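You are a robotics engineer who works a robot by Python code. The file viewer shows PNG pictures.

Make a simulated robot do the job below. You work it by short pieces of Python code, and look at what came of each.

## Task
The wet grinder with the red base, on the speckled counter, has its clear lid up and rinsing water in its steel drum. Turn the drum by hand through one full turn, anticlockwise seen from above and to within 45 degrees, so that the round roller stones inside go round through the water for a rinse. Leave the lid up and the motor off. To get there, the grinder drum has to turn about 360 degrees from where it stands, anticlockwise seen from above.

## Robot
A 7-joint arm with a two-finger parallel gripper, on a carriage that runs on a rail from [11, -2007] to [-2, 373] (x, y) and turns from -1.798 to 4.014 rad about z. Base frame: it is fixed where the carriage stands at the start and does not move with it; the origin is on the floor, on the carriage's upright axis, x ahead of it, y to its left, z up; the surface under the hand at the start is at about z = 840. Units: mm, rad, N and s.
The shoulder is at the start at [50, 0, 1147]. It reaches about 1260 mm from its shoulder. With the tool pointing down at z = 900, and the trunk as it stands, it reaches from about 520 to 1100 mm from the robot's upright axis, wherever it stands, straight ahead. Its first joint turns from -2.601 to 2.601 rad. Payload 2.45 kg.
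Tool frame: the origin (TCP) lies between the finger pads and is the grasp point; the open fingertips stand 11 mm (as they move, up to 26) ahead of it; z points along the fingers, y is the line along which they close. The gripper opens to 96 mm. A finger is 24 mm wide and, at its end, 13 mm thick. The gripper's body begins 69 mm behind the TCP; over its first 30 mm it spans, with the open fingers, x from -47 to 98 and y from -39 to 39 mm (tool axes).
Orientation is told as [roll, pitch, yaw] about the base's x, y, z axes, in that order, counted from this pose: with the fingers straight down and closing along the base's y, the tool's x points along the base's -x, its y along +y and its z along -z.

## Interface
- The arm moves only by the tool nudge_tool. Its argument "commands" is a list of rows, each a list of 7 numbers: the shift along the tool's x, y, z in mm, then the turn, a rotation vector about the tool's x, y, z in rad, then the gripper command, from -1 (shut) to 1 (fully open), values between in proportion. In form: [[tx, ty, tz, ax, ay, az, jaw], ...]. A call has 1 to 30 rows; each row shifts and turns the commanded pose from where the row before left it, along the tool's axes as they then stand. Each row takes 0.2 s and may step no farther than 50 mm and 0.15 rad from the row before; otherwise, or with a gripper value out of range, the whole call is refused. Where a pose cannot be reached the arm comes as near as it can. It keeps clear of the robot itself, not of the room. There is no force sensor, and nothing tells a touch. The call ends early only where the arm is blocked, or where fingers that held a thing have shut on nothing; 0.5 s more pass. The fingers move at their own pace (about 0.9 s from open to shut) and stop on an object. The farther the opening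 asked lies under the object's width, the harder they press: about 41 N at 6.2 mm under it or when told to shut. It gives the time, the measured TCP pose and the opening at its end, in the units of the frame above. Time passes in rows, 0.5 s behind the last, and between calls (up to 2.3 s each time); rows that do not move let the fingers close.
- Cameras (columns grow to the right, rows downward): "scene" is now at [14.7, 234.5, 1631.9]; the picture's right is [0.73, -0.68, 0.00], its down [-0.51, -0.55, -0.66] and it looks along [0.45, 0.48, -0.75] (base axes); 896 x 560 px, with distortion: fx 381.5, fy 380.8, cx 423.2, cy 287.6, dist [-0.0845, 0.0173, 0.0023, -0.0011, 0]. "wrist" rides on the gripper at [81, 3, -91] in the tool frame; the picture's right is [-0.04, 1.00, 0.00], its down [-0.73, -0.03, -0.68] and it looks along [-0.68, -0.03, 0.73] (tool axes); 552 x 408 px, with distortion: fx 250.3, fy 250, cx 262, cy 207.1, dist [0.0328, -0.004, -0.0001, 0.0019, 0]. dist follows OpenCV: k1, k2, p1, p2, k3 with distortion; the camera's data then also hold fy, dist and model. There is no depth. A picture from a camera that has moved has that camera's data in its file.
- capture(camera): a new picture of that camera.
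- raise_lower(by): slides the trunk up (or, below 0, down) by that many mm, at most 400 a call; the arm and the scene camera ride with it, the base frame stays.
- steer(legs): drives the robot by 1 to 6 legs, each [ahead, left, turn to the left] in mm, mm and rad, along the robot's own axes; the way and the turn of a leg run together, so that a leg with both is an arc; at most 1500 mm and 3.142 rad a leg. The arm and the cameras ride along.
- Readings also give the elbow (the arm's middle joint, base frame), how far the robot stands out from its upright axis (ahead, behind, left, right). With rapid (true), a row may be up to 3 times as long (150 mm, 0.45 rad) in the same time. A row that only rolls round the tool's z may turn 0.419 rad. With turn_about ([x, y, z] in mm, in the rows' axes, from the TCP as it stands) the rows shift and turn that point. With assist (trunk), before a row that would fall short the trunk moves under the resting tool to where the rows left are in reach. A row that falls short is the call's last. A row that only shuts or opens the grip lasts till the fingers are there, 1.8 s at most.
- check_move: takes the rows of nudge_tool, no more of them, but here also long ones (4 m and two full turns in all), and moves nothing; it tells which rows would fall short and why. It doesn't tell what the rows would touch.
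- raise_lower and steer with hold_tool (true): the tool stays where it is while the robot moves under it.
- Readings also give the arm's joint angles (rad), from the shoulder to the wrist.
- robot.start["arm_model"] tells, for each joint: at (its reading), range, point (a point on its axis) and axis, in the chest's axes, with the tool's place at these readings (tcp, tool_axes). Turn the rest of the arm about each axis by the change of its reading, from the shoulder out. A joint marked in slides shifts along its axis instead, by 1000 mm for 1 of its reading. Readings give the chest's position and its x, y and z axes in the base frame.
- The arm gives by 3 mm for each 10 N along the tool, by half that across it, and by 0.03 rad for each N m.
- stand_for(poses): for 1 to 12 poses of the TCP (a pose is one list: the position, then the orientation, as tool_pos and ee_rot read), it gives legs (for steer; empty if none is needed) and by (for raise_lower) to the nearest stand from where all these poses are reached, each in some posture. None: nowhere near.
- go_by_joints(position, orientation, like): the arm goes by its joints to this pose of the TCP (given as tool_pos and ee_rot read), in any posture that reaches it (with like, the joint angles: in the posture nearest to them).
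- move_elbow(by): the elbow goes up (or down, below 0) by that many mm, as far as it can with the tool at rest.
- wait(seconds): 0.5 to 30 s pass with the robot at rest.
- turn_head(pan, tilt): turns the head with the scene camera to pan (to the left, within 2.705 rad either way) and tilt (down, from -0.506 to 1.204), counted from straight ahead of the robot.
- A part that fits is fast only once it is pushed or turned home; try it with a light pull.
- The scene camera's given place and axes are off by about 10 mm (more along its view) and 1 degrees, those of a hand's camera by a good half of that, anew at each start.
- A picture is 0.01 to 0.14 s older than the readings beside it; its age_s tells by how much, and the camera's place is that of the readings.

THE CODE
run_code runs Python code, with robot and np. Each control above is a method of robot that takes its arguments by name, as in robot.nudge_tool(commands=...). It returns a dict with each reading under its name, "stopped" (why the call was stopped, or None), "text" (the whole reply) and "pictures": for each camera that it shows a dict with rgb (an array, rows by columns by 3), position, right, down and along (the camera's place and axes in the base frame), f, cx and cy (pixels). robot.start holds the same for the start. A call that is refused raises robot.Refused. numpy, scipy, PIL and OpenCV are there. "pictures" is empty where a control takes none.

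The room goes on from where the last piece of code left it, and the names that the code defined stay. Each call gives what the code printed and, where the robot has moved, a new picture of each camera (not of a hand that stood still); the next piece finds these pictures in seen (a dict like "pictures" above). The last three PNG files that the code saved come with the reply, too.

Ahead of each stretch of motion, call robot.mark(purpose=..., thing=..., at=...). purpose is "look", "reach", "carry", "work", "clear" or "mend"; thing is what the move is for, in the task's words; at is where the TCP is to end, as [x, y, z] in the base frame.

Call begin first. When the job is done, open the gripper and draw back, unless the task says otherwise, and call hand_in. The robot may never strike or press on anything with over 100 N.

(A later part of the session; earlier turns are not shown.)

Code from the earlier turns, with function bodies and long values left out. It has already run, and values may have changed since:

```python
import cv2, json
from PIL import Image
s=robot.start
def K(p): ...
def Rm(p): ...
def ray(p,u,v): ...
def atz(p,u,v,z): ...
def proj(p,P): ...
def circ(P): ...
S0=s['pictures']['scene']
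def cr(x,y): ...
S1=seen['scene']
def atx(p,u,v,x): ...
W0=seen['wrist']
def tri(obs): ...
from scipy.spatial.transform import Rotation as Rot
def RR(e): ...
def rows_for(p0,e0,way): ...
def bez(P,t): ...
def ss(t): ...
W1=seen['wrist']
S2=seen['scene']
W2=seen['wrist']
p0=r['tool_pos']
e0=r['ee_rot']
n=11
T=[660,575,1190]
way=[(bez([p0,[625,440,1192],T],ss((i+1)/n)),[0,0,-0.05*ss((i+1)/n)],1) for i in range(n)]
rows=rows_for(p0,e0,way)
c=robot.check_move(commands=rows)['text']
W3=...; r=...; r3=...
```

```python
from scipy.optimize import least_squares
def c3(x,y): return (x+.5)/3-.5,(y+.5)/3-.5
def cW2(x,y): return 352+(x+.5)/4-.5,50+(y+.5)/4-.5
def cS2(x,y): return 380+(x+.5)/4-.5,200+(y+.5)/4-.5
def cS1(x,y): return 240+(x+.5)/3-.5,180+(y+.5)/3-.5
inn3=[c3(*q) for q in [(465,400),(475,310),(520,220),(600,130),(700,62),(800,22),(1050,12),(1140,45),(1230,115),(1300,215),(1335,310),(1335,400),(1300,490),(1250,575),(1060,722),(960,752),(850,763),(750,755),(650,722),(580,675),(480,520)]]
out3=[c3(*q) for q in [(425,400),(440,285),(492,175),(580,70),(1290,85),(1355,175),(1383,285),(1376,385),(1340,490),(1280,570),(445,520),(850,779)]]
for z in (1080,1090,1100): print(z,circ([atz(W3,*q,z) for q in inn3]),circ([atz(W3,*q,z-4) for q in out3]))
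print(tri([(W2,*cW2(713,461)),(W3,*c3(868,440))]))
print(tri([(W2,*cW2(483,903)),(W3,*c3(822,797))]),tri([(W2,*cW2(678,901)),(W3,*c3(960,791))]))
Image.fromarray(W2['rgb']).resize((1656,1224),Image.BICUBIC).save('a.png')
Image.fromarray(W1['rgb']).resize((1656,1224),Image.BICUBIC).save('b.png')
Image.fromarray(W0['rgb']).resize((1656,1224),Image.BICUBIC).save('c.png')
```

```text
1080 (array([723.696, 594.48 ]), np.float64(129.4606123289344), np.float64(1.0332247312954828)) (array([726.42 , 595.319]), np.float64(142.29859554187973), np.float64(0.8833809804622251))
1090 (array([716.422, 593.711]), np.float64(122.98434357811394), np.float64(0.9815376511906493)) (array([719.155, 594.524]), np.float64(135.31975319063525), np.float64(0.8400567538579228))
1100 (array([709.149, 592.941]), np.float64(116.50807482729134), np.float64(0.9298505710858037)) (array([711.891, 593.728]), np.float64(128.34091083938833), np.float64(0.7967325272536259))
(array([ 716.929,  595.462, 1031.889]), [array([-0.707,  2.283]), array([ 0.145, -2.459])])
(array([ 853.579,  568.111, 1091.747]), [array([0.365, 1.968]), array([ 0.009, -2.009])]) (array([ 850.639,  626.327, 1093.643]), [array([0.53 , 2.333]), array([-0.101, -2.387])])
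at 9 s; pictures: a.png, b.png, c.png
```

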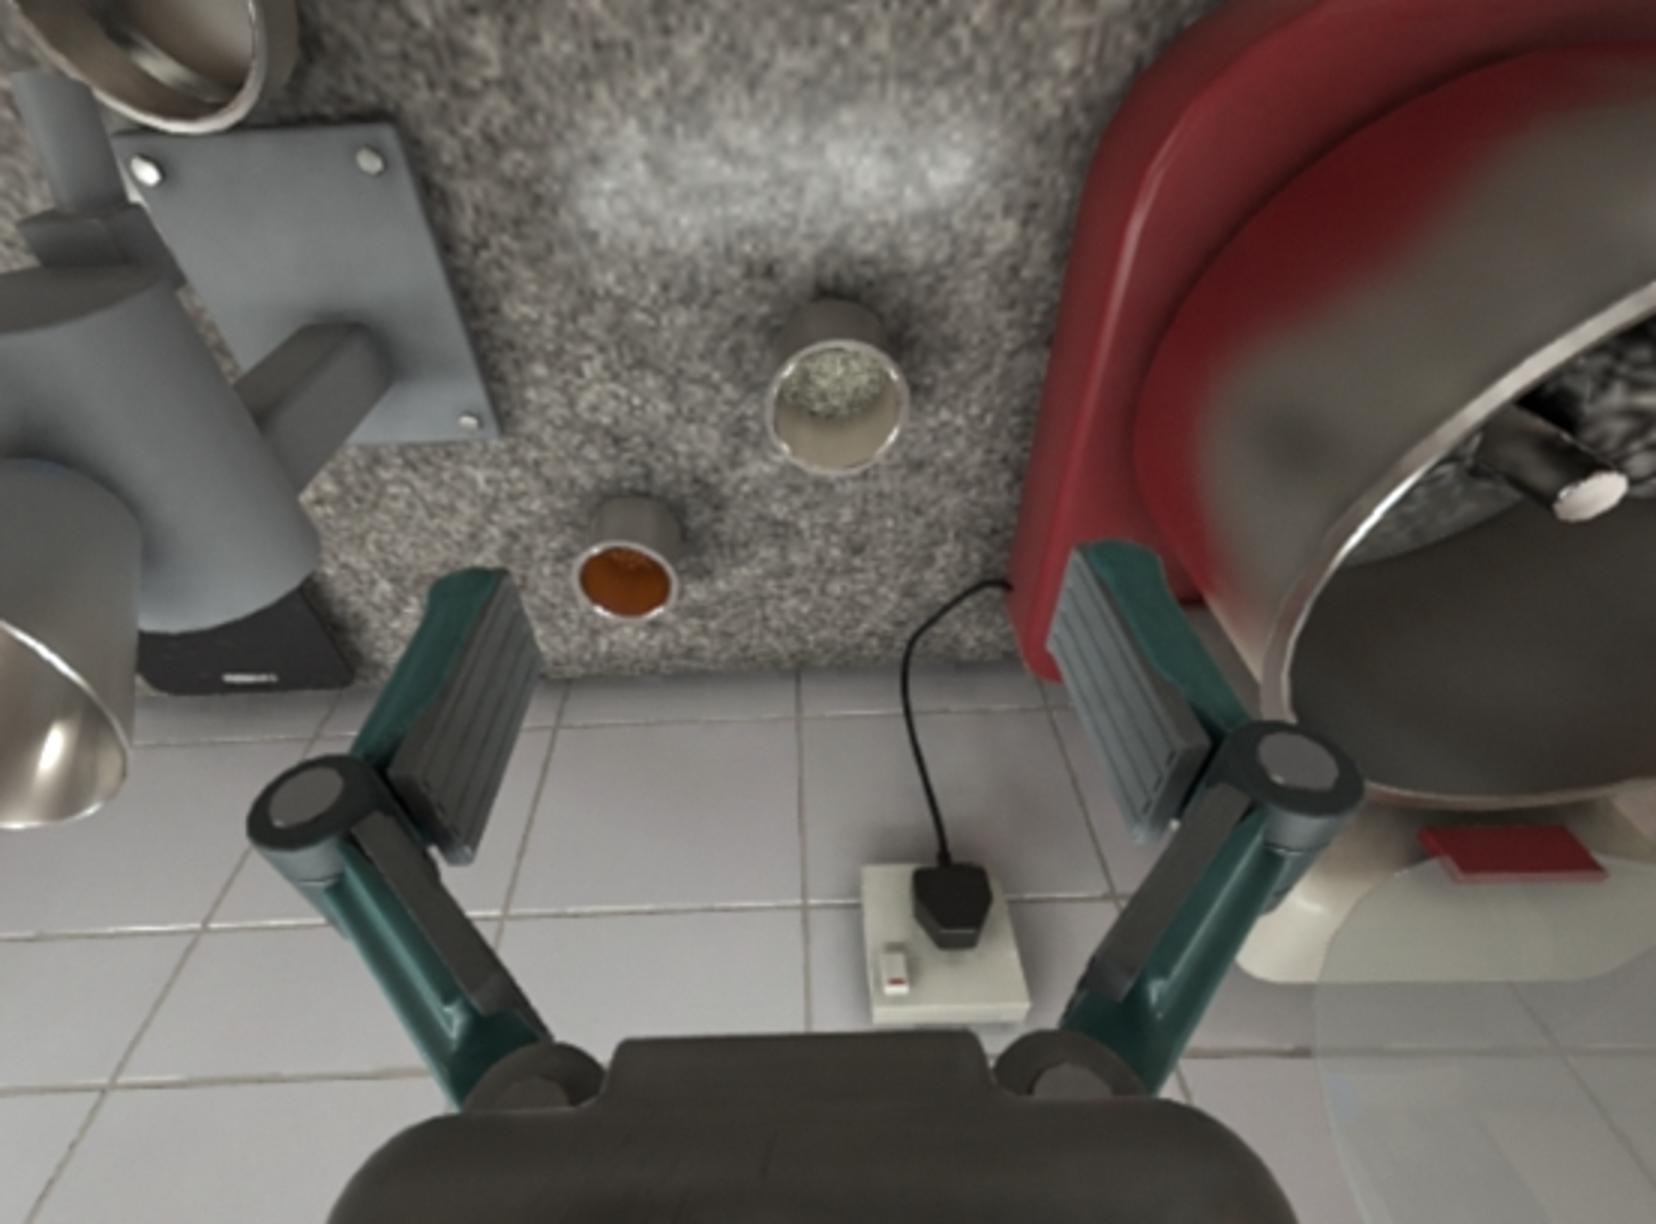

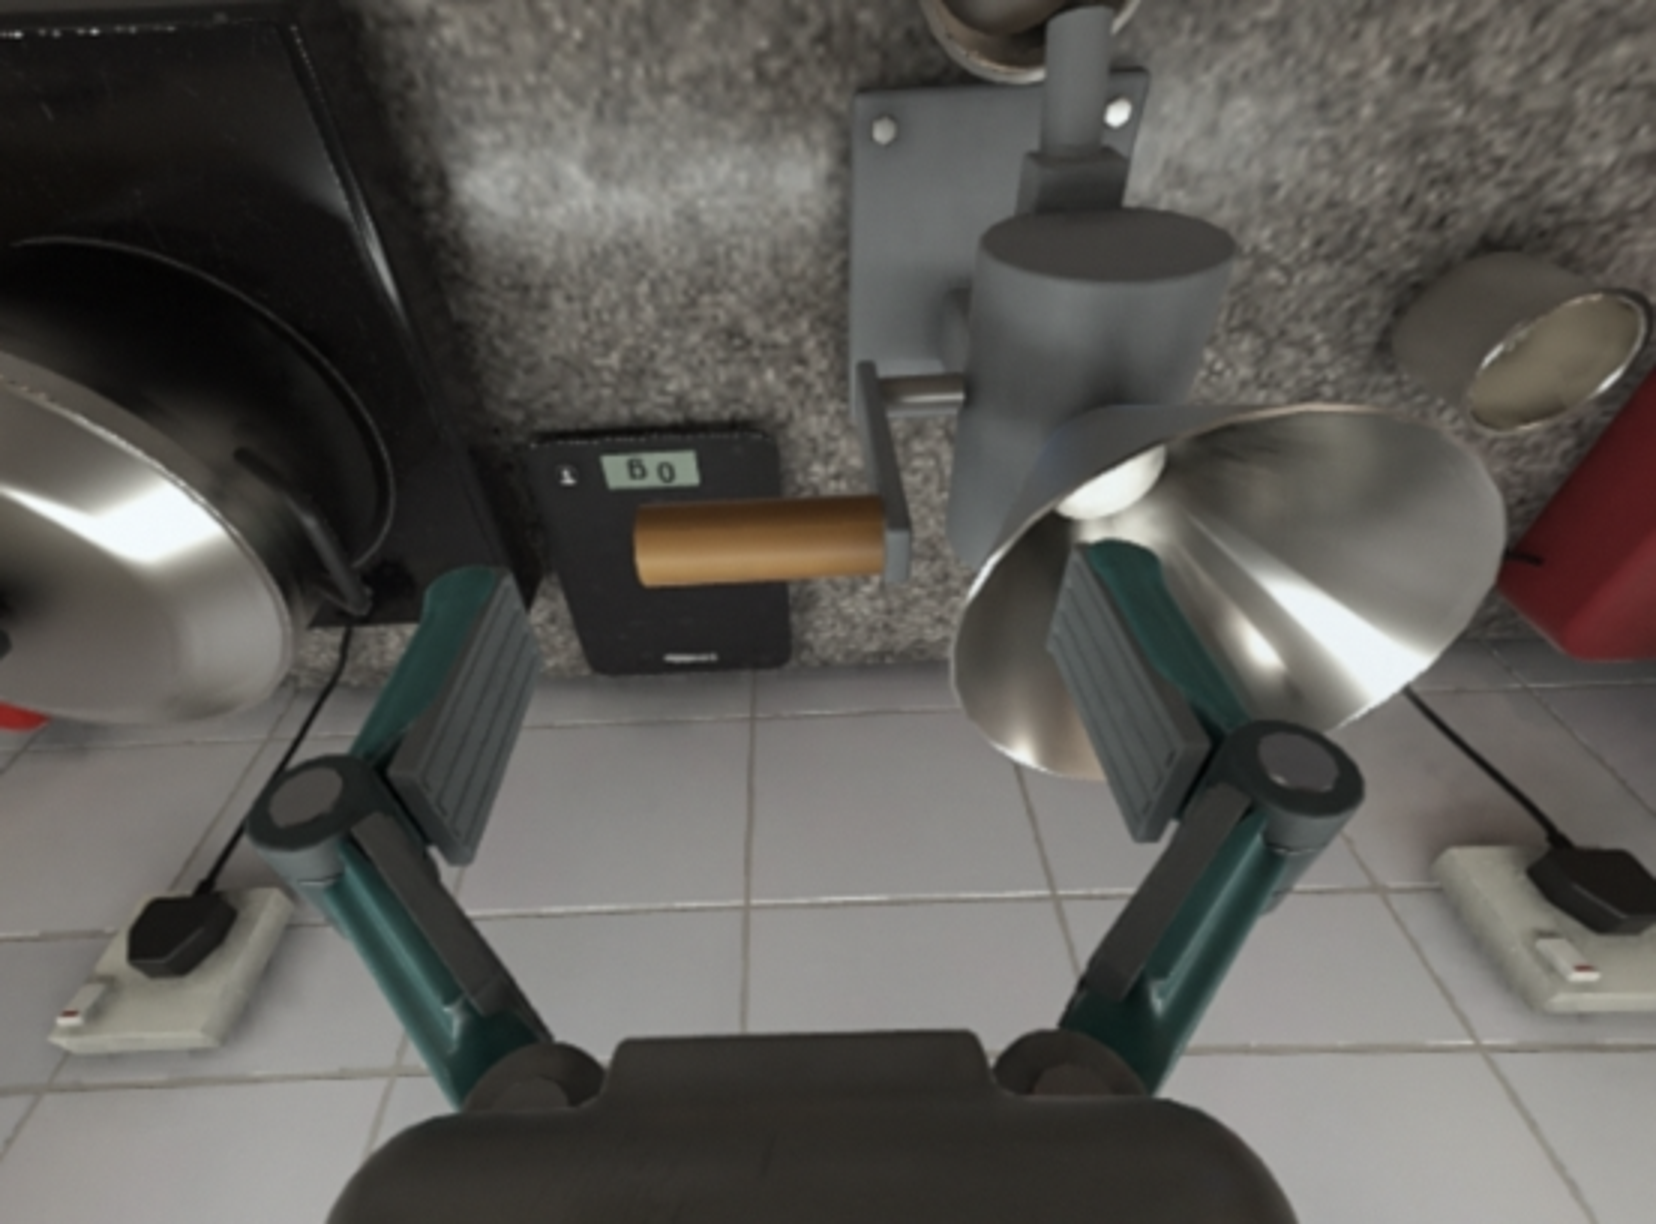

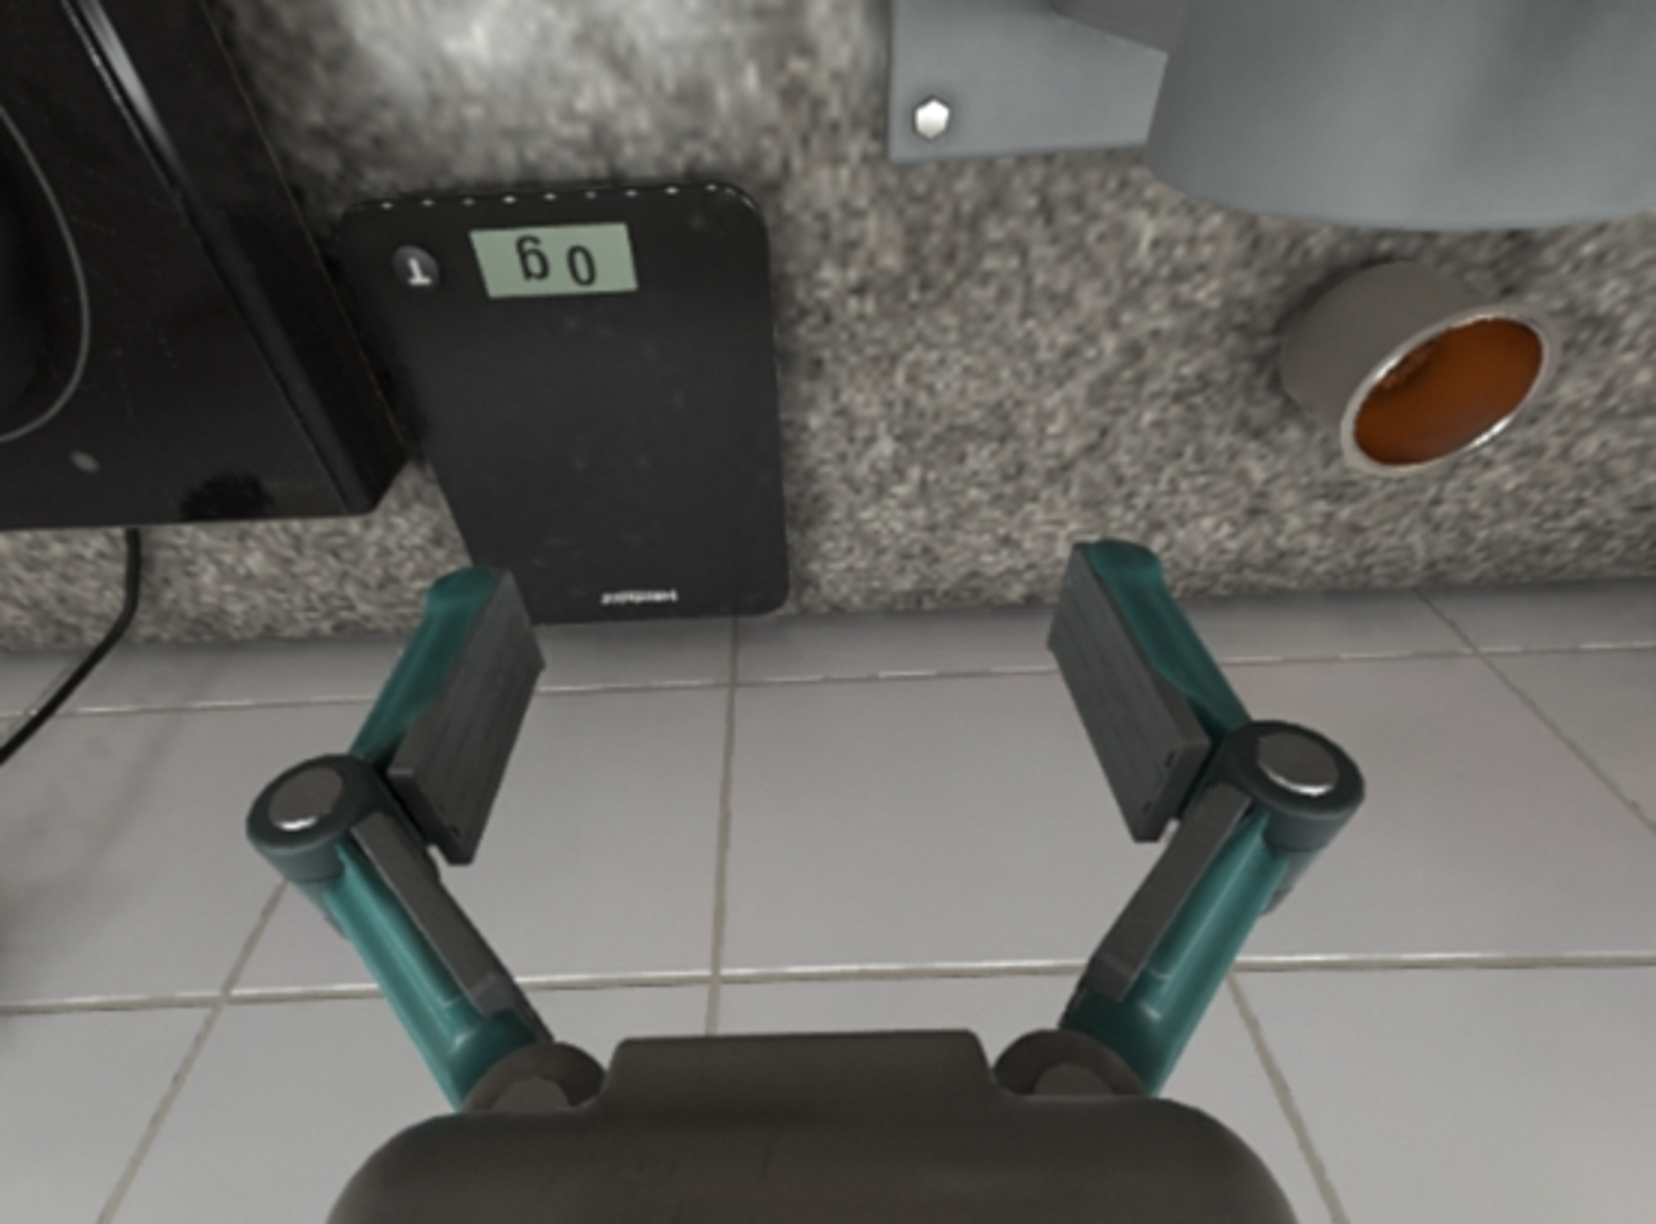

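```python
def toolcam(p,rr):
    R=RR(rr['ee_rot']);q=dict(p);q['position']=R.T@(p['position']-np.array(rr['tool_pos']))
    for k in('right','down','along'): q[k]=R.T@p[k]
    return q
WT=toolcam(s['pictures']['wrist'],s);print(WT['position'],Rm(WT));print(toolcam(W3,r3)['position'])
cams={'W0':W0,'W1':W1,'W2':W2,'W3':W3,'S0':S0,'S1':S1,'S2':S2}
def cS0b(x,y): return 640+(x+.5)/5-.5,280+(y+.5)/5-.5
pts={
'd1':{'W0':c3(471,232),'W1':c3(601,456)},'d2':{'W0':c3(627,223),'W1':c3(696,450)},'d3':{'W0':c3(637,290),'W1':c3(699,485)},'d4':{'W0':c3(490,298),'W1':c3(609,490)},
'logo':{'W0':c3(639,597),'W1':c3(691,658),'W2':c3(250,679)},
't1':{'W0':c3(731,685),'W1':c3(752,716),'W2':c3(312,737)},
't2':{'W0':c3(716,977),'W1':c3(747,903),'W2':c3(205,927)},
't3':{'W1':c3(1056,894),'W2':c3(503,914)},
't4':{'W0':c3(1476,652),'W2':c3(556,727)},
't5':{'W1':c3(1380,886),'W2':c3(804,903),'W3':c3(93,922)},
't6':{'W2':c3(800,716),'W3':c3(221,732),'W1':c3(1527,685)},
's1':{'W1':c3(884,130),'W2':c3(147,171),'S0':cS0b(402,862),'S1':cS1(1007,890)},
's2':{'W1':c3(1118,112),'W2':c3(370,160),'S0':cS0b(152,684),'S1':cS1(859,862)},
's3':{'W2':c3(469,422),'W3':c3(6,420),'S0':cS0b(276,474),'S1':cS1(863,719)},
'sw':{'W1':c3(1583,969),'W2':c3(897,982),'S2':cS2(826,383)},
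'h1':{'W2':cW2(483,903),'W3':c3(822,797),'S2':cS2(373,455)},'h2':{'W2':cW2(678,901),'W3':c3(960,791),'S2':cS2(463,464)},
}
post={'W2':cW2(713,461),'W3':c3(868,440),'S0':cr(432,708),'S1':cS1(274,495),'S2':cS2(383,675)}
inner={'W3':inn3,'W2':[cW2(*q) for q in [(790,218),(700,268),(600,340),(500,425),(400,530),(340,612),(314,700),(450,848),(560,860),(680,853)]],
'S2':[cS2(*q) for q in [(167,620),(190,548),(260,497),(360,480),(470,492),(560,543),(610,610),(612,675),(570,730),(490,768),(390,778),(290,755),(205,700)]],
'S0':[cr(*q) for q in [(241,625),(268,570),(335,537),(420,528),(520,544),(600,583),(648,635),(663,690),(635,738),(560,768),(480,775),(400,763),(315,729),(258,675)]]}
sym=[((306,797),(1297,763)),((511,570),(1075,546)),((544,662),(1048,645)),((470,862),(1136,841)),((411,771),(1184,742)),((622,1039),(975,1031))]
def adj(p,d):
    q=dict(p);R=Rm(p);q['position']=p['position']+R.T@d[:3]
    R2=Rot.from_rotvec(d[3:]).as_matrix().T@R
    q['right'],q['down'],q['along']=R2;return q
def aty(p,u,v,y):
    d=ray(p,u,v); o=np.array(p['position']); return o+d*(y-o[1])/d[1]
for a,b in sym[1:5]: print(aty(WT,*c3(*a),-48),aty(WT,*c3(*b),48))
def solve(verbose=True):
    names=list(cams);pn=list(pts)
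    X0=[tri([(cams[c],*uv) for c,uv in pts[k].items()])[0] for k in pn]
    sy0=[[15,65,-28],[11,48,11],[-11,48,11],[-11,48,-26],[11,48,-26],[40,10,-75]]
    x0=np.r_[np.zeros(12),[716,595,1092,122,1032],np.zeros(6*len(names)),np.ravel(X0),np.ravel(sy0)]
    def f(x,det=False):
        dw,ds=x[:6],x[6:12];cx,cy,z,ri,zp=x[12:17];o=17
        dn=x[o:o+6*len(names)].reshape(-1,6);o+=6*len(names)
        X=x[o:o+3*len(pn)].reshape(-1,3);o+=3*len(pn);Y=x[o:].reshape(-1,3)
        C={n:adj(cams[n],(dw if n[0]=='W' else ds)+dn[i]) for i,n in enumerate(names)}
        res={'pw':dw/[4,4,6,.008,.008,.008],'ps':ds/[8,8,12,.014,.014,.014],'n':(dn/[1,1,1,.002,.002,.002]).ravel()}
        for k,P in zip(pn,X): res[k]=np.ravel([proj(C[c],P)[0]-uv for c,uv in pts[k].items()])/.5
        res['post']=np.ravel([proj(C[c],[cx,cy,zp])[0]-uv for c,uv in post.items()])/.5
        for c,L in inner.items():
            P=np.array([atz(C[c],*q,z) for q in L]);res['in'+c]=(np.hypot(P[:,0]-cx,P[:,1]-cy)-ri)/1.5
        T=adj(WT,dw)
        res['sym']=np.ravel([[proj(T,y*[1,-1,1])[0]-c3(*a),proj(T,y)[0]-c3(*b)] for y,(a,b) in zip(Y,sym)])/.6
        res['geo']=np.r_[(Y[1:5,1]-48)/.5,(Y[1:3,2]-11)/1,(Y[1,0]+Y[2,0])/.7,(Y[3,0]+Y[4,0])/.7,(Y[3,2]-Y[4,2])/.7,(Y[0,0]-15)/10,(Y[5,0]-40)/10]
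        if det: return res,C,Y
        return np.concatenate(list(res.values()))
    so=least_squares(f,x0,x_scale='jac',loss='soft_l1',f_scale=2)
    cov=np.linalg.pinv(so.jac.T@so.jac);res,C,Y=f(so.x,True)
    print('dw',so.x[:6],'ds',so.x[6:12]);print('drum',so.x[12:17],'+-',np.sqrt(np.diag(cov))[12:17])
    if verbose: print({k:round(float(np.sqrt(np.mean(v**2))),2) for k,v in res.items()});print(Y)
    return so.x,C
x,C=solve()
```

```text
[ 81.921   3.89  -89.76 ] [[-0.041  0.999  0.001]
 [-0.735 -0.029 -0.678]
 [-0.677 -0.029  0.735]]
[ 80.775   2.377 -90.591]
[  1.258 -48.     13.413] [ 4.954 48.    10.267]
[-21.332 -48.     12.912] [-17.836  48.     10.205]
[-19.386 -48.    -30.847] [-13.109  48.    -33.235]
[  3.735 -48.    -31.132] [  8.325  48.    -32.961]
dw [-2.73  -4.92  -4.051  0.003  0.011  0.009] ds [ 1.725  6.699  2.563 -0.003  0.003  0.006]
drum [ 709.734  596.57  1085.879  124.164 1035.374] +- [1.454 1.167 1.548 0.517 1.718]
{'pw': 0.99, 'ps': 0.42, 'n': 0.65, 'd1': 0.21, 'd2': 0.39, 'd3': 0.01, 'd4': 0.22, 'logo': 0.71, 't1': 0.23, 't2': 0.25, 't3': 0.12, 't4': 2.8, 't5': 39.34, 't6': 5.68, 's1': 0.69, 's2': 0.92, 's3': 1.89, 'sw': 1.15, 'h1': 17.66, 'h2': 19.22, 'post': 0.56, 'inW3': 0.69, 'inW2': 0.74, 'inS2': 0.67, 'inS0': 0.94, 'sym': 0.46, 'geo': 0.83}
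[[ 16.907  56.127 -37.949]
 [ 10.862  47.428  11.127]
 [-11.46   47.408  10.849]
 [-11.067  48.544 -30.601]
 [ 11.632  48.495 -30.712]
 [ 29.275  12.77  -69.148]]
at 9 s; pictures: none, as the robot has not moved
```

```python
pts['t5'].pop('W3');pts['t6'].pop('W3');pts['h1'].pop('S2');pts['h2'].pop('S2')
for k in ('t4','t5','t6'): print(k,tri([(C[c],*uv) for c,uv in pts[k].items()]))
pts['t5']={'W2':c3(804,903),'W3':c3(93,922)};pts['t6']={'W2':c3(800,716),'W3':c3(221,732)};pts.pop('t4')
x,C=solve()
cx,cy,zr,ri,zp=x[12:17]
for dz in (0,4,8): print(dz,circ([atz(C['W3'],*q,zr-dz) for q in out3]))
Rg=ri+3
def pose(th,z,rad=None):
    t=np.radians(th);rad=rad or Rg
    return np.array([cx+rad*np.cos(t),cy+rad*np.sin(t),z]),[0,0,t-np.pi/2]
T,E=pose(75,zr+45);print(T,E)
p0=r['tool_pos'];e0=np.array(r['ee_rot']);n=9
way=[(bez([p0,[T[0]-10,T[1]-18,1180],T],ss((i+1)/n)),e0+(np.array(E)-e0)*ss((i+1)/n),1-1.1*min(1,(i+1)/7)) for i in range(n)]
rows=rows_for(p0,e0,way)
c=robot.check_move(commands=rows)['text'];print(c)
arc=[(*pose(t,zr-8),-1) for t in np.linspace(75,258,20)]
print(robot.check_move(commands=rows_for(p0,e0,way+arc))['text'])
if 'every row' in c and abs(cx-710)<5 and abs(zr-1087)<6:
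    robot.mark(purpose="reach",thing="grinder drum rim",at=T.tolist())
    r=robot.nudge_tool(commands=rows);print(r['text'])
    W4=robot.capture(camera='wrist')['pictures']['wrist'];r4=r
    Image.fromarray(W4['rgb']).resize((1656,1224),Image.BICUBIC).save('a.png')
```

```text
t4 (array([874.857, 144.09 , 998.562]), [array([-0.523, -2.778]), array([0.053, 1.539])])
t5 (array([ 993.264,  286.822, 1049.868]), [array([-0.001, -0.029]), array([-0.004,  0.035])])
t6 (array([ 829.628,  289.723, 1030.668]), [array([-0.022, -0.432]), array([0.072, 0.464])])
dw [-1.989 -5.203 -3.986  0.001  0.006  0.011] ds [ 4.845  6.389  3.584 -0.003  0.001  0.007]
drum [ 708.405  595.059 1087.517  123.404 1037.125] +- [1.469 1.189 1.529 0.508 1.695]
{'pw': 0.91, 'ps': 0.48, 'n': 0.6, 'd1': 0.31, 'd2': 0.21, 'd3': 0.17, 'd4': 0.3, 'logo': 0.69, 't1': 0.34, 't2': 0.33, 't3': 0.05, 't5': 1.51, 't6': 4.16, 's1': 0.38, 's2': 0.55, 's3': 0.92, 'sw': 0.86, 'h1': 1.05, 'h2': 0.51, 'post': 0.48, 'inW3': 0.66, 'inW2': 0.51, 'inS2': 0.7, 'inS0': 0.85, 'sym': 0.44, 'geo': 1.03}
[[ 15.975  56.901 -37.145]
 [ 10.845  47.412  11.176]
 [-11.437  47.385  10.842]
 [-11.08   48.565 -30.524]
 [ 11.67   48.505 -30.622]
 [ 17.878  15.256 -65.103]]
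0 (array([708.707, 595.109]), np.float64(133.19005154116675), np.float64(0.8073767863638993))
4 (array([711.612, 595.484]), np.float64(135.9870618735962), np.float64(0.8243318155683907))
8 (array([714.518, 595.859]), np.float64(138.78407220603708), np.float64(0.8412868447728511))
[ 741.121  717.156 1132.517] [0, 0, np.float64(-0.26179938779914935)]
every row is in reach
every row is in reach
time_s: 10.9
tool_pos: [740.4, 718.7, 1133.2]
ee_rot: [0.005, -0.001, -0.259]
grip_width: 42.6
joint angles: [-0.476, 1.826, 0.173, 0.173, 0.005, -1.824, 0.737]
elbow: [655.1, 673.3, 1326.1]
joints allow a turn about the tool's z of: [2.269, -3.665]
trunk travel left (down, up): [-652.0, 58.0]
robot x, y, heading: [-1.4, 360.1, 0.006]
stands out: [792.0, 218.0, 407.0, 2578.0]
chest position: [-0.8, 360.8, 1145.6]
chest axes: [[1.0, 0.0, 0.0], [0.0, 1.0, 0.0], [0.0, 0.0, 1.0]]
head pan, tilt: [0.248, 0.548]
at 11 s; pictures: scene, wrist, a.png
```

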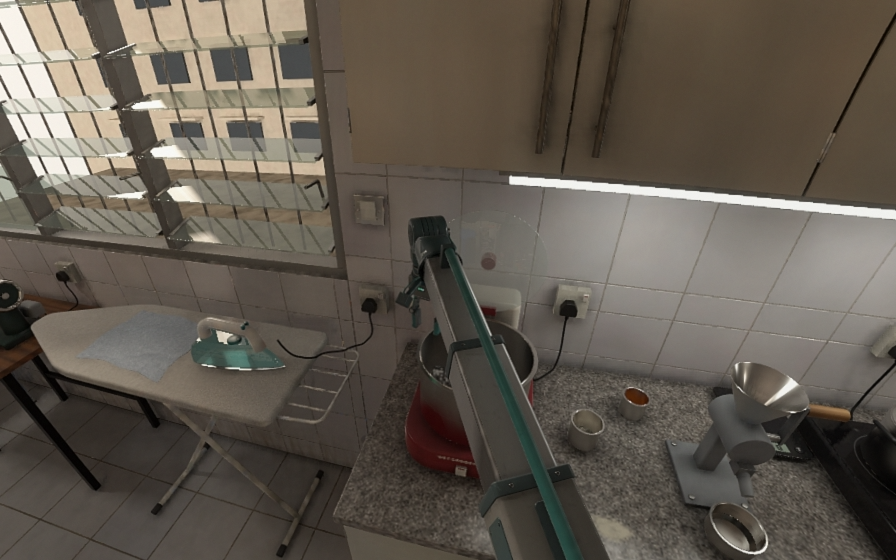

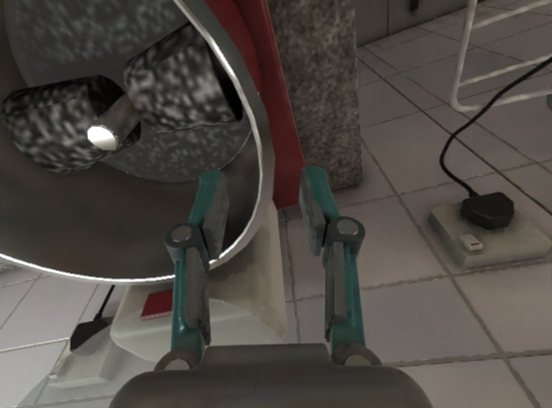

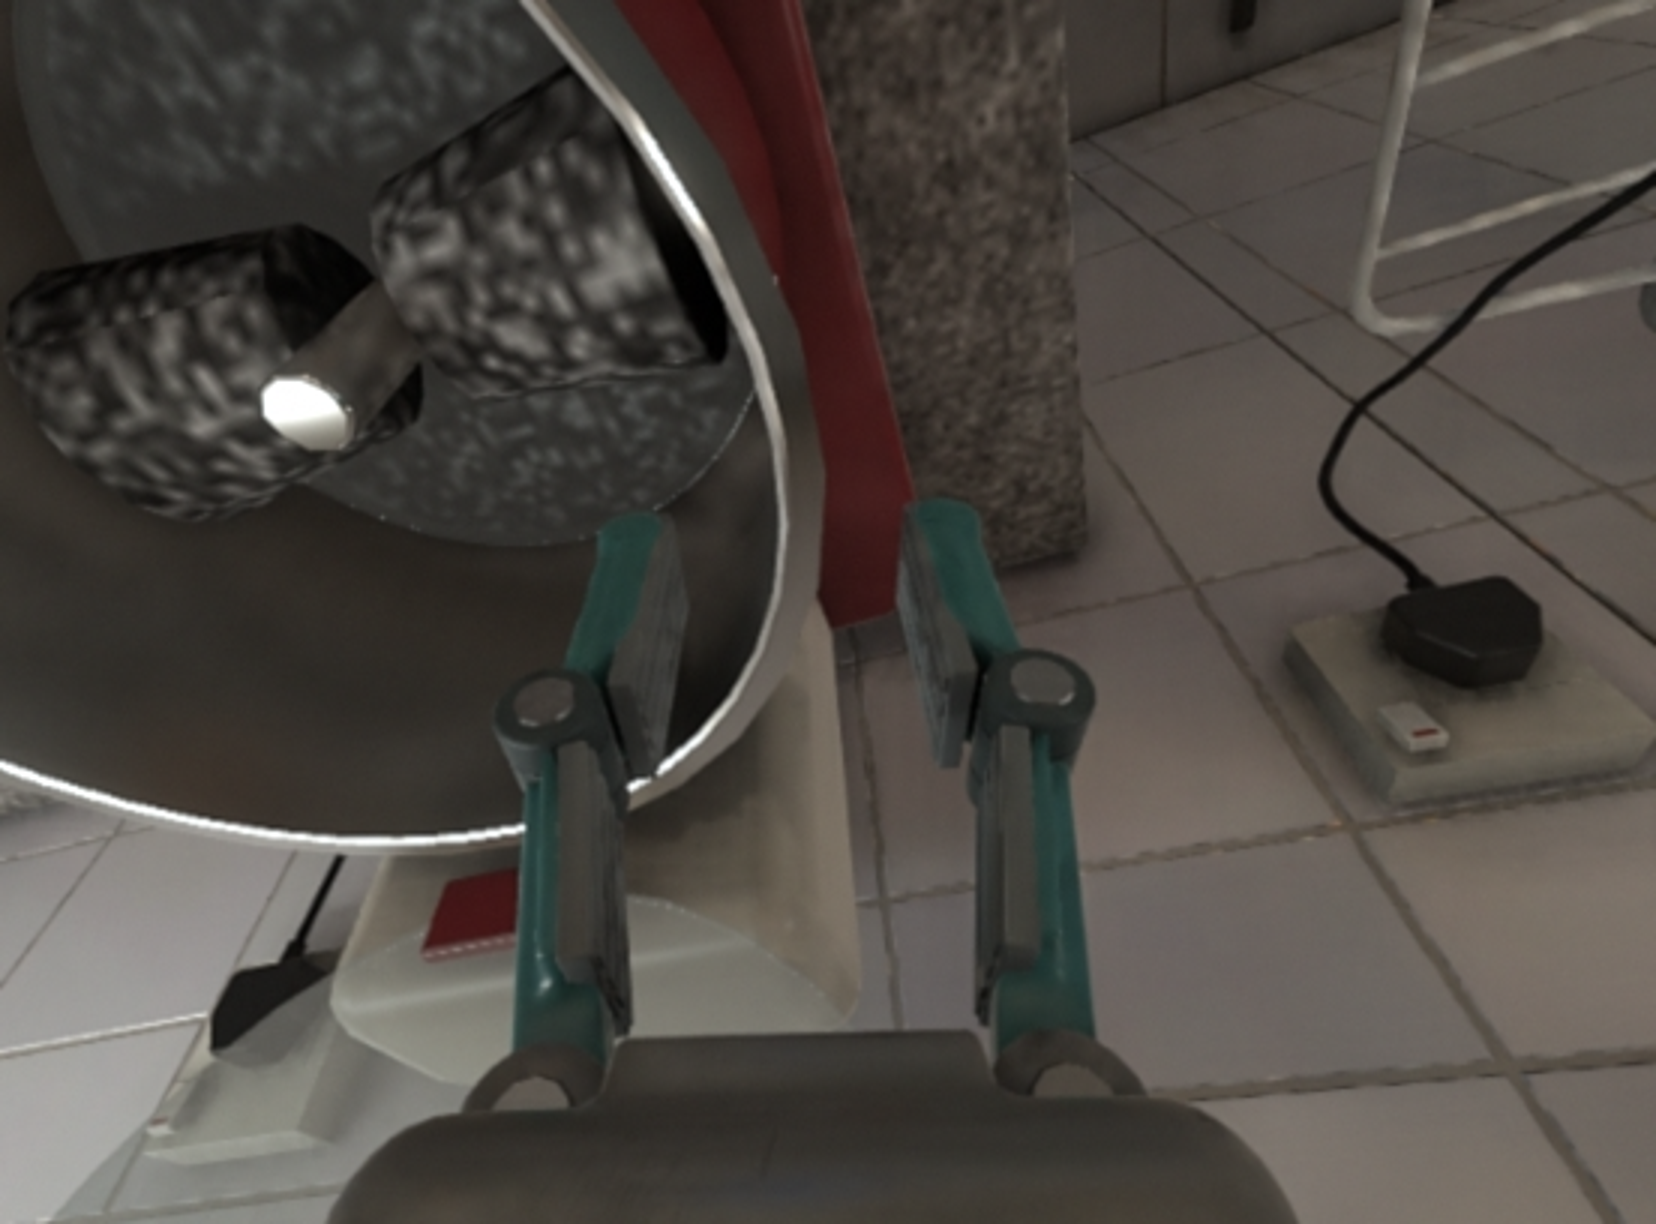

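```python
cams['W4']=W4;pts.pop('t6');pts.pop('t5')
post['W4']=c3(306,412)
pts['sw']['W4']=c3(160,1125)
pts['h1']['W4']=c3(446,884)
pts['sw2']={'W3':c3(1462,786),'W4':c3(1425,733)}
pts['t7']={'W3':c3(1394,845),'W4':c3(1350,824)}
inner['W4']=[c3(*q) for q in [(527,12),(600,102),(680,218),(735,335),(770,450),(777,550),(752,650),(700,733),(500,828),(380,838),(250,826),(120,798),(15,766)]]
out4=[c3(*q) for q in [(620,12),(720,160),(795,322),(825,470),(817,595),(785,680),(735,745),(660,798)]]
x,C=solve()
cx,cy,zr,ri,zp=x[12:17]
for dz in (0,2,4,8):
    print(dz,[np.mean([np.linalg.norm(atz(C[c],*q,zr-dz)[:2]-[cx,cy]) for q in L]) for c,L in (('W3',out3),('W4',out4))])
# water edge
wat3=[c3(*q) for q in [(577,250),(600,160),(690,500),(760,530),(850,540),(950,515),(1040,445),(1125,180),(1085,80)]]
wat4=[c3(*q) for q in [(15,60),(40,170),(80,245),(380,517),(500,545),(590,540),(700,475),(750,400)]]
for z in (950,960,970,980): print(z,circ([atz(C['W3'],*q,z) for q in wat3]),circ([atz(C['W4'],*q,z) for q in wat4]))
```

```text
dw [-1.841 -5.066 -3.951  0.002  0.005  0.011] ds [ 2.763  8.152  3.25  -0.001  0.003  0.006]
drum [ 710.011  595.698 1086.405  124.131 1035.666] +- [1.058 0.777 1.279 0.385 1.369]
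{'pw': 0.87, 'ps': 0.5, 'n': 0.43, 'd1': 0.31, 'd2': 0.22, 'd3': 0.16, 'd4': 0.29, 'logo': 0.64, 't1': 0.32, 't2': 0.3, 't3': 0.1, 's1': 0.27, 's2': 0.57, 's3': 0.5, 'sw': 0.94, 'h1': 0.94, 'h2': 0.23, 'sw2': 0.2, 't7': 0.08, 'post': 0.38, 'inW3': 0.81, 'inW2': 0.49, 'inS2': 0.68, 'inS0': 0.87, 'inW4': 0.31, 'sym': 0.42, 'geo': 1.07}
[[ 15.703  57.05  -37.019]
 [ 10.816  47.402  11.154]
 [-11.433  47.367  10.81 ]
 [-11.072  48.528 -30.559]
 [ 11.633  48.483 -30.659]
 [ 15.457  15.756 -64.324]]
0 [np.float64(134.22481285249827), np.float64(135.11490301181584)]
2 [np.float64(135.2176523407301), np.float64(135.57846588886588)]
4 [np.float64(136.22031299534018), np.float64(136.05884026426884)]
8 [np.float64(138.25421414518354), np.float64(137.06842357527728)]
950 (array([702.287, 594.119]), np.float64(115.80672031036318), np.float64(0.9396644043472762)) (array([706.163, 607.286]), np.float64(114.34500131582679), np.float64(0.7801781044224492))
960 (array([698.299, 593.637]), np.float64(112.2862589815066), np.float64(0.9110991173868845)) (array([704.368, 612.245]), np.float64(110.1567203835009), np.float64(0.7516013844873966))
970 (array([694.311, 593.154]), np.float64(108.76579765264745), np.float64(0.882533830426456)) (array([702.573, 617.204]), np.float64(105.96843945118569), np.float64(0.7230246645523886))
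980 (array([690.324, 592.672]), np.float64(105.24533632378848), np.float64(0.8539685434660705)) (array([700.778, 622.163]), np.float64(101.78015851886533), np.float64(0.6944479446173788))
at 11 s; pictures: none, as the robot has not moved
```

```python
Rg=129.
p0=(np.array(r['tool_pos'])*2+T)/3;e0=(np.array(r['ee_rot'])*2+np.array(E))/3
T,E=pose(75,zr-4);n=4
way=[(p0+(T-p0)*ss((i+1)/n),e0+(np.array(E)-e0)*ss((i+1)/n),-0.1) for i in range(n)]+[(T,E,-0.1),(T,E,-1)]
robot.mark(purpose="reach",thing="grinder drum rim",at=T.tolist())
rows=rows_for(p0,e0,way)
rows[-1]=[0,0,0,0,0,0,-1];rows[-2]=[0,0,0,0,0,0,-0.1]
r=robot.nudge_tool(commands=rows);print(r['text'],T,E)
W5=robot.capture(camera='wrist')['pictures']['wrist'];r5=r
Image.fromarray(W5['rgb']).resize((1656,1224),Image.BICUBIC).save('a.png')
```

```text
time_s: 12.9
tool_pos: [743.2, 712.1, 1080.9]
ee_rot: [-0.006, 0.003, -0.263]
grip_width: 2.8
joint angles: [-0.475, 1.763, 0.168, 0.168, -0.005, -1.77, 0.735]
elbow: [655.1, 671.2, 1281.4]
joints allow a turn about the tool's z of: [2.269, -3.665]
trunk travel left (down, up): [-652.0, 58.0]
robot x, y, heading: [-5.8, 359.8, 0.001]
stands out: [795.0, 219.0, 405.0, 2578.0]
chest position: [-1.9, 359.9, 1146.1]
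chest axes: [[1.0, -0.0009, 0.0001], [0.0009, 1.0, 0.0009], [-0.0001, -0.0009, 1.0]]
head pan, tilt: [0.248, 0.548] [ 743.398  720.303 1082.405] [0, 0, np.float64(-0.26179938779914935)]
at 13 s; pictures: scene, wrist, a.png
```

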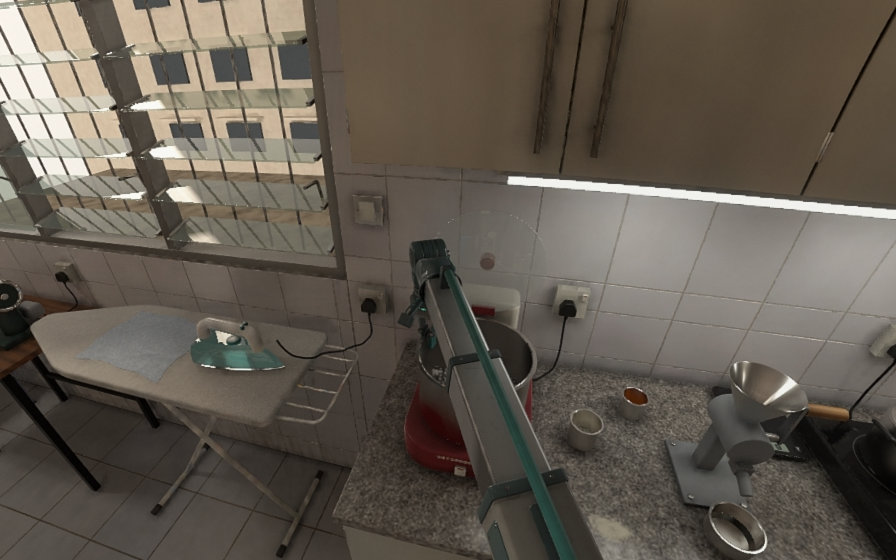

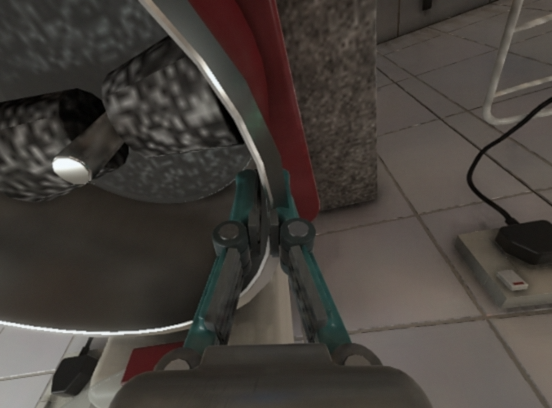

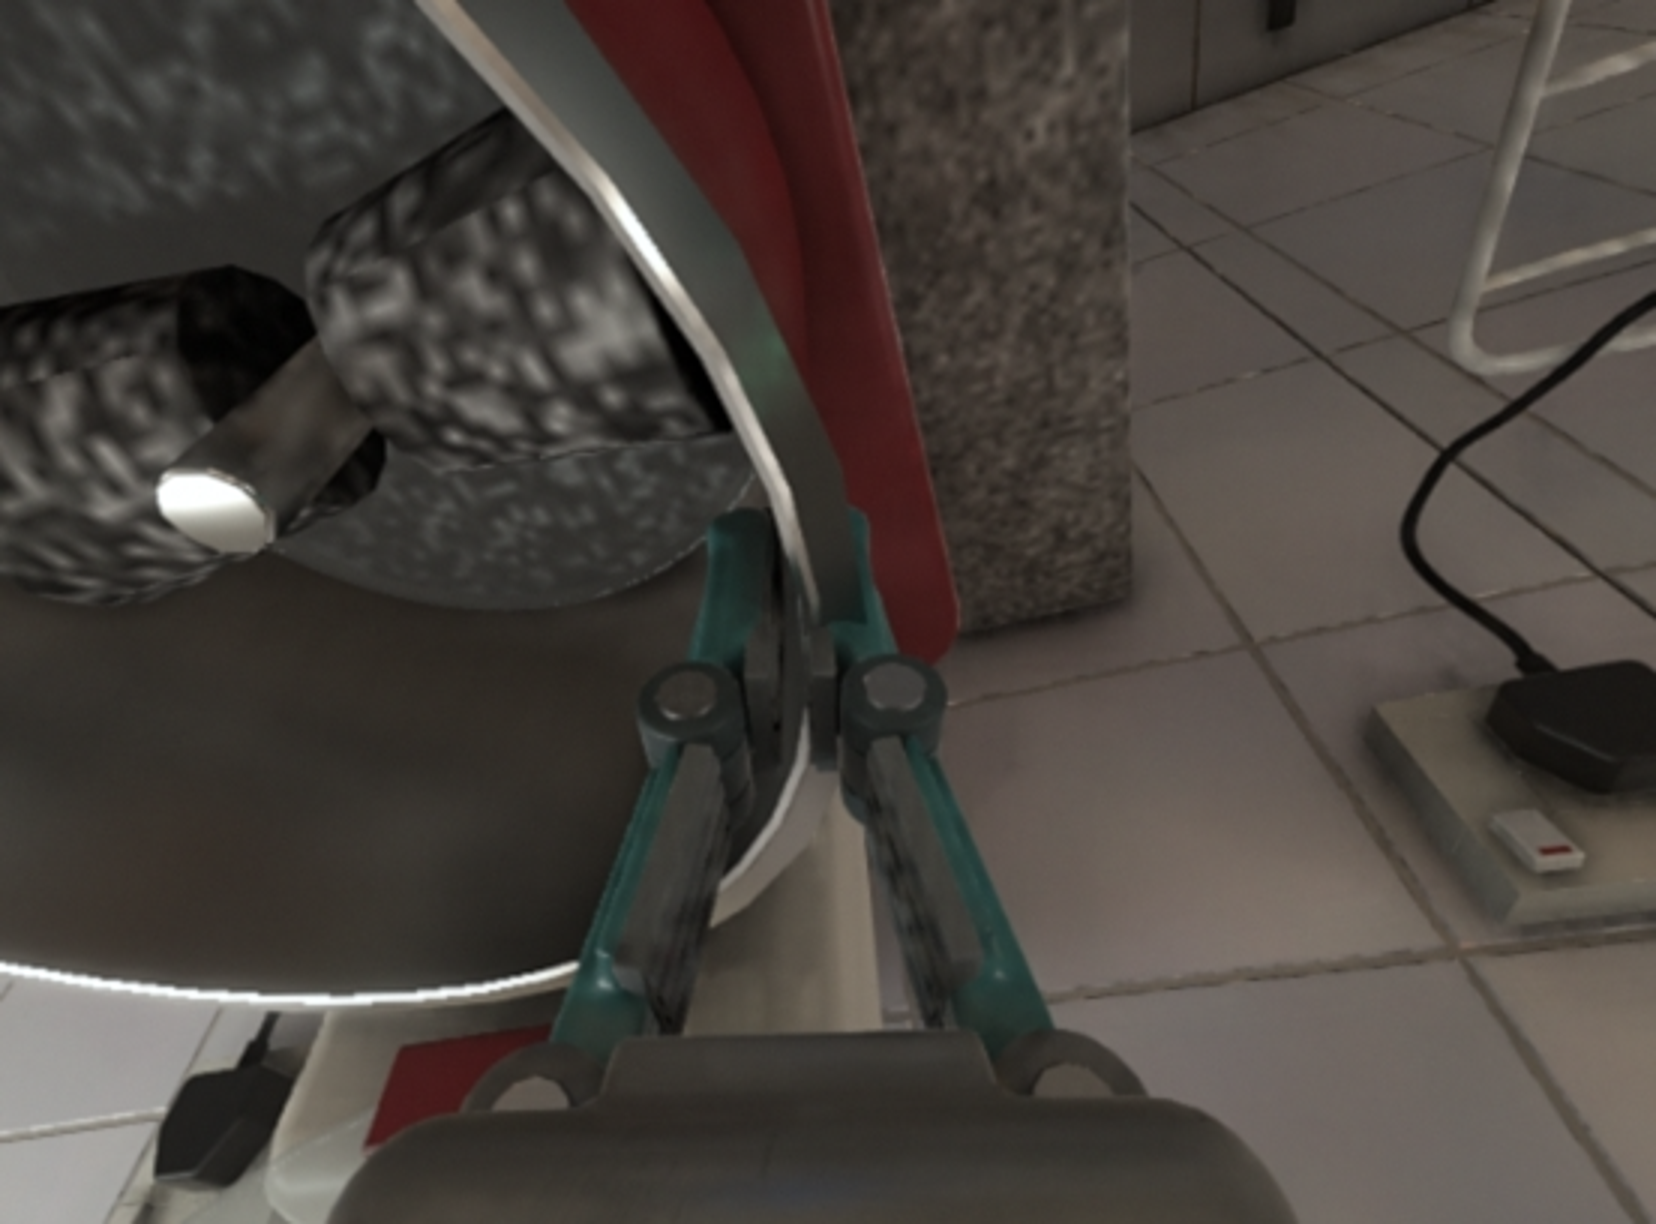

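```python
def rep(r):
    p=np.array(r['tool_pos']);d=p[:2]-[cx,cy]
    print('stopped',r['stopped'],'| rad %.1f th %.1f yaw+90 %.1f'%(np.linalg.norm(d),np.degrees(np.arctan2(d[1],d[0]))%360,(np.degrees(r['ee_rot'][2])+90)%360),p,r['ee_rot'],'w',r['grip_width'],'chest',r['chest position'],r['chest axes'],r['robot x, y, heading'],r['joint angles'])
rep(r)
n=5
way=[(*pose(75+20*ss((i+1)/n),zr-4,129-4*min(1,(i+1)/2)),-1) for i in range(n)]
robot.mark(purpose="work",thing="grinder drum",at=way[-1][0].tolist())
r=robot.nudge_tool(commands=rows_for(T,E,way));T,E=way[-1][:2];rep(r);print(T)
W6=robot.capture(camera='wrist')['pictures']['wrist'];r6=r
```

```text
stopped None | rad 121.0 th 74.1 yaw+90 74.9 [ 743.2  712.1 1080.9] [-0.006, 0.003, -0.263] w 2.8 chest [-1.9, 359.9, 1146.1] [[1.0, -0.0009, 0.0001], [0.0009, 1.0, 0.0009], [-0.0001, -0.0009, 1.0]] [-5.8, 359.8, 0.001] [-0.475, 1.763, 0.168, 0.168, -0.005, -1.77, 0.735]
stopped None | rad 123.1 th 95.2 yaw+90 95.0 [ 698.8  718.3 1081.3] [-0.002, 0.001, 0.087] w 2.8 chest [-1.0, 359.8, 1146.3] [[1.0, 0.0, -0.0003], [0.0, 1.0, 0.0001], [0.0003, -0.0001, 1.0]] [-5.8, 360.0, 0.001] [-0.503, 1.772, 0.15, 0.15, -0.002, -1.775, 0.415]
[ 699.116  720.223 1082.405]
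at 14 s; pictures: scene, wrist
```

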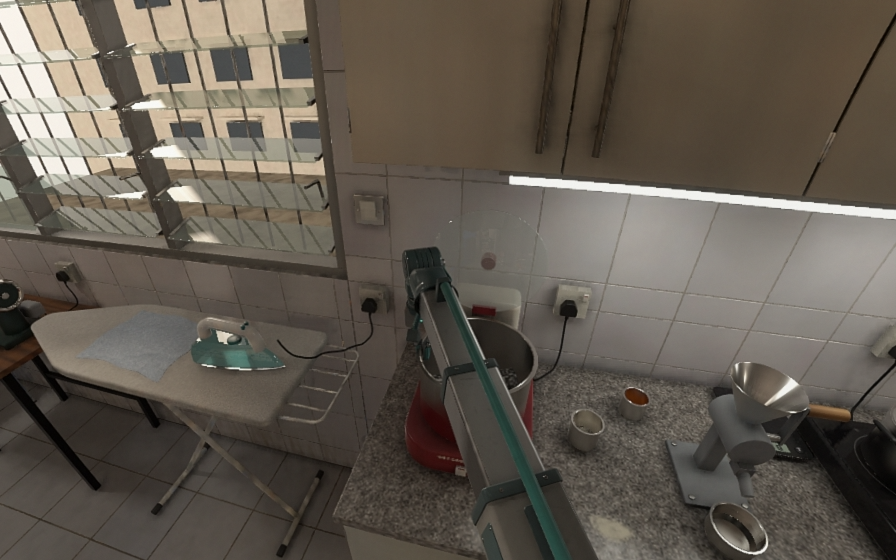

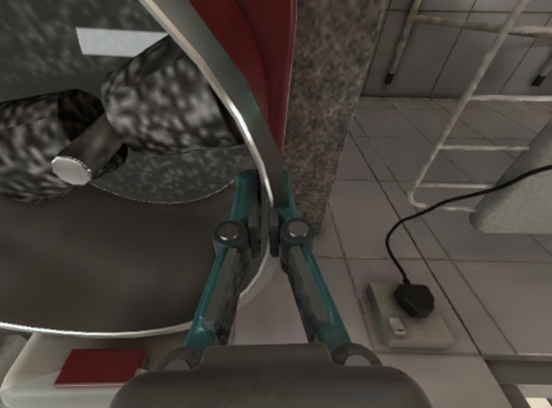

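```python
TC=adj(WT,x[:6])
inn5=[c3(*q) for q in [(420,10),(500,98),(585,190),(660,305),(725,410),(770,510),(790,765),(745,855),(560,968),(430,990),(300,996),(150,985),(15,964)]]
print('post in tool',atz(TC,*c3(213,512),1081-zp))
print('rim in tool',circ([atz(TC,*q,1081-zr) for q in inn5]))
cams['W5']=W5;cams['W6']=W6;post['W5']=c3(213,512);post['W6']=c3(213,512);inner['W5']=inn5;inner['W6']=inn5
pts['sw2']['W5']=c3(1555,850)
x2,C2=solve()
a=cv2.resize(W5['rgb'][130:210,30:130],None,fx=6,fy=6,interpolation=cv2.INTER_CUBIC);b=cv2.resize(W6['rgb'][130:210,30:130],None,fx=6,fy=6,interpolation=cv2.INTER_CUBIC)
Image.fromarray(np.vstack([a,b])).save('a.png')
```

```text
post in tool [   2.848 -121.079   45.334]
rim in tool (array([   2.667, -118.355]), np.float64(120.62547802472201), np.float64(0.5090140927326726))
dw [-1.652 -5.192 -3.977  0.001  0.003  0.011] ds [ 2.809  8.425  3.296 -0.001  0.003  0.006]
drum [ 710.449  595.649 1085.973  124.239 1035.45 ] +- [0.867 0.566 1.174 0.339 1.214]
{'pw': 0.86, 'ps': 0.51, 'n': 0.45, 'd1': 0.31, 'd2': 0.21, 'd3': 0.16, 'd4': 0.3, 'logo': 0.63, 't1': 0.33, 't2': 0.29, 't3': 0.09, 's1': 0.25, 's2': 0.58, 's3': 0.46, 'sw': 0.91, 'h1': 0.91, 'h2': 0.24, 'sw2': 0.35, 't7': 0.09, 'post': 0.4, 'inW3': 0.83, 'inW2': 0.5, 'inS2': 0.67, 'inS0': 0.89, 'inW4': 0.26, 'inW5': 0.24, 'inW6': 0.44, 'sym': 0.42, 'geo': 1.13}
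[[ 15.434  57.31  -36.782]
 [ 10.823  47.406  11.162]
 [-11.429  47.375  10.8  ]
 [-11.078  48.556 -30.547]
 [ 11.657  48.503 -30.64 ]
 [ 12.942  16.318 -63.438]]
at 14 s; pictures: a.png
```

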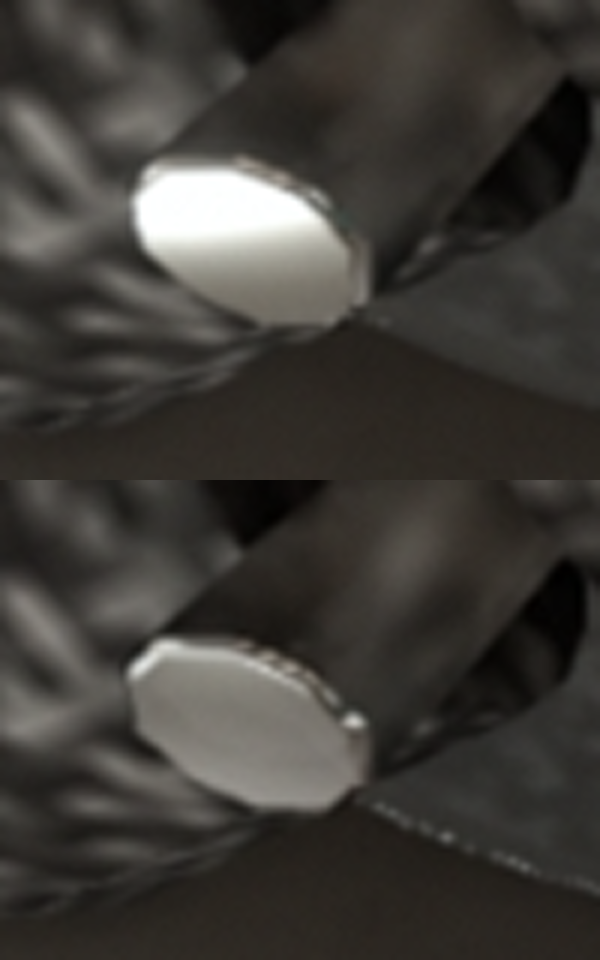

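```python
cx,cy=x2[12:14];Rg=122.5
def prof(total,n,ramp=3):
    w=np.array([min(1,(i+.7)/ramp,(n-i-.3)/ramp) for i in range(n)]);return np.cumsum(w)/w.sum()*total
def arc_rows(th0,th1,n):
    way=[(*pose(th0+a,zr-4),-1) for a in prof(th1-th0,n)]
    return rows_for(*pose(th0,zr-4),way),way[-1][0]
rows,T=arc_rows(95,180,16)
robot.mark(purpose="work",thing="grinder drum",at=T.tolist())
r=robot.nudge_tool(commands=rows);rep(r);print(T);r7=r
W7=robot.capture(camera='wrist')['pictures']['wrist']
```

```text
stopped None | rad 125.1 th 178.7 yaw+90 180.7 [ 585.4  598.4 1081.5] [0.011, 0.001, 1.583] w 2.8 chest [-1.4, 360.6, 1146.7] [[1.0, 0.0001, 0.0002], [-0.0001, 1.0, -0.0002], [-0.0002, 0.0002, 1.0]] [-5.8, 360.0, 0.001] [-0.417, 1.822, 0.075, 0.075, 0.003, -1.833, -1.166]
[ 587.949  595.649 1082.405]
at 18 s; pictures: scene, wrist
```

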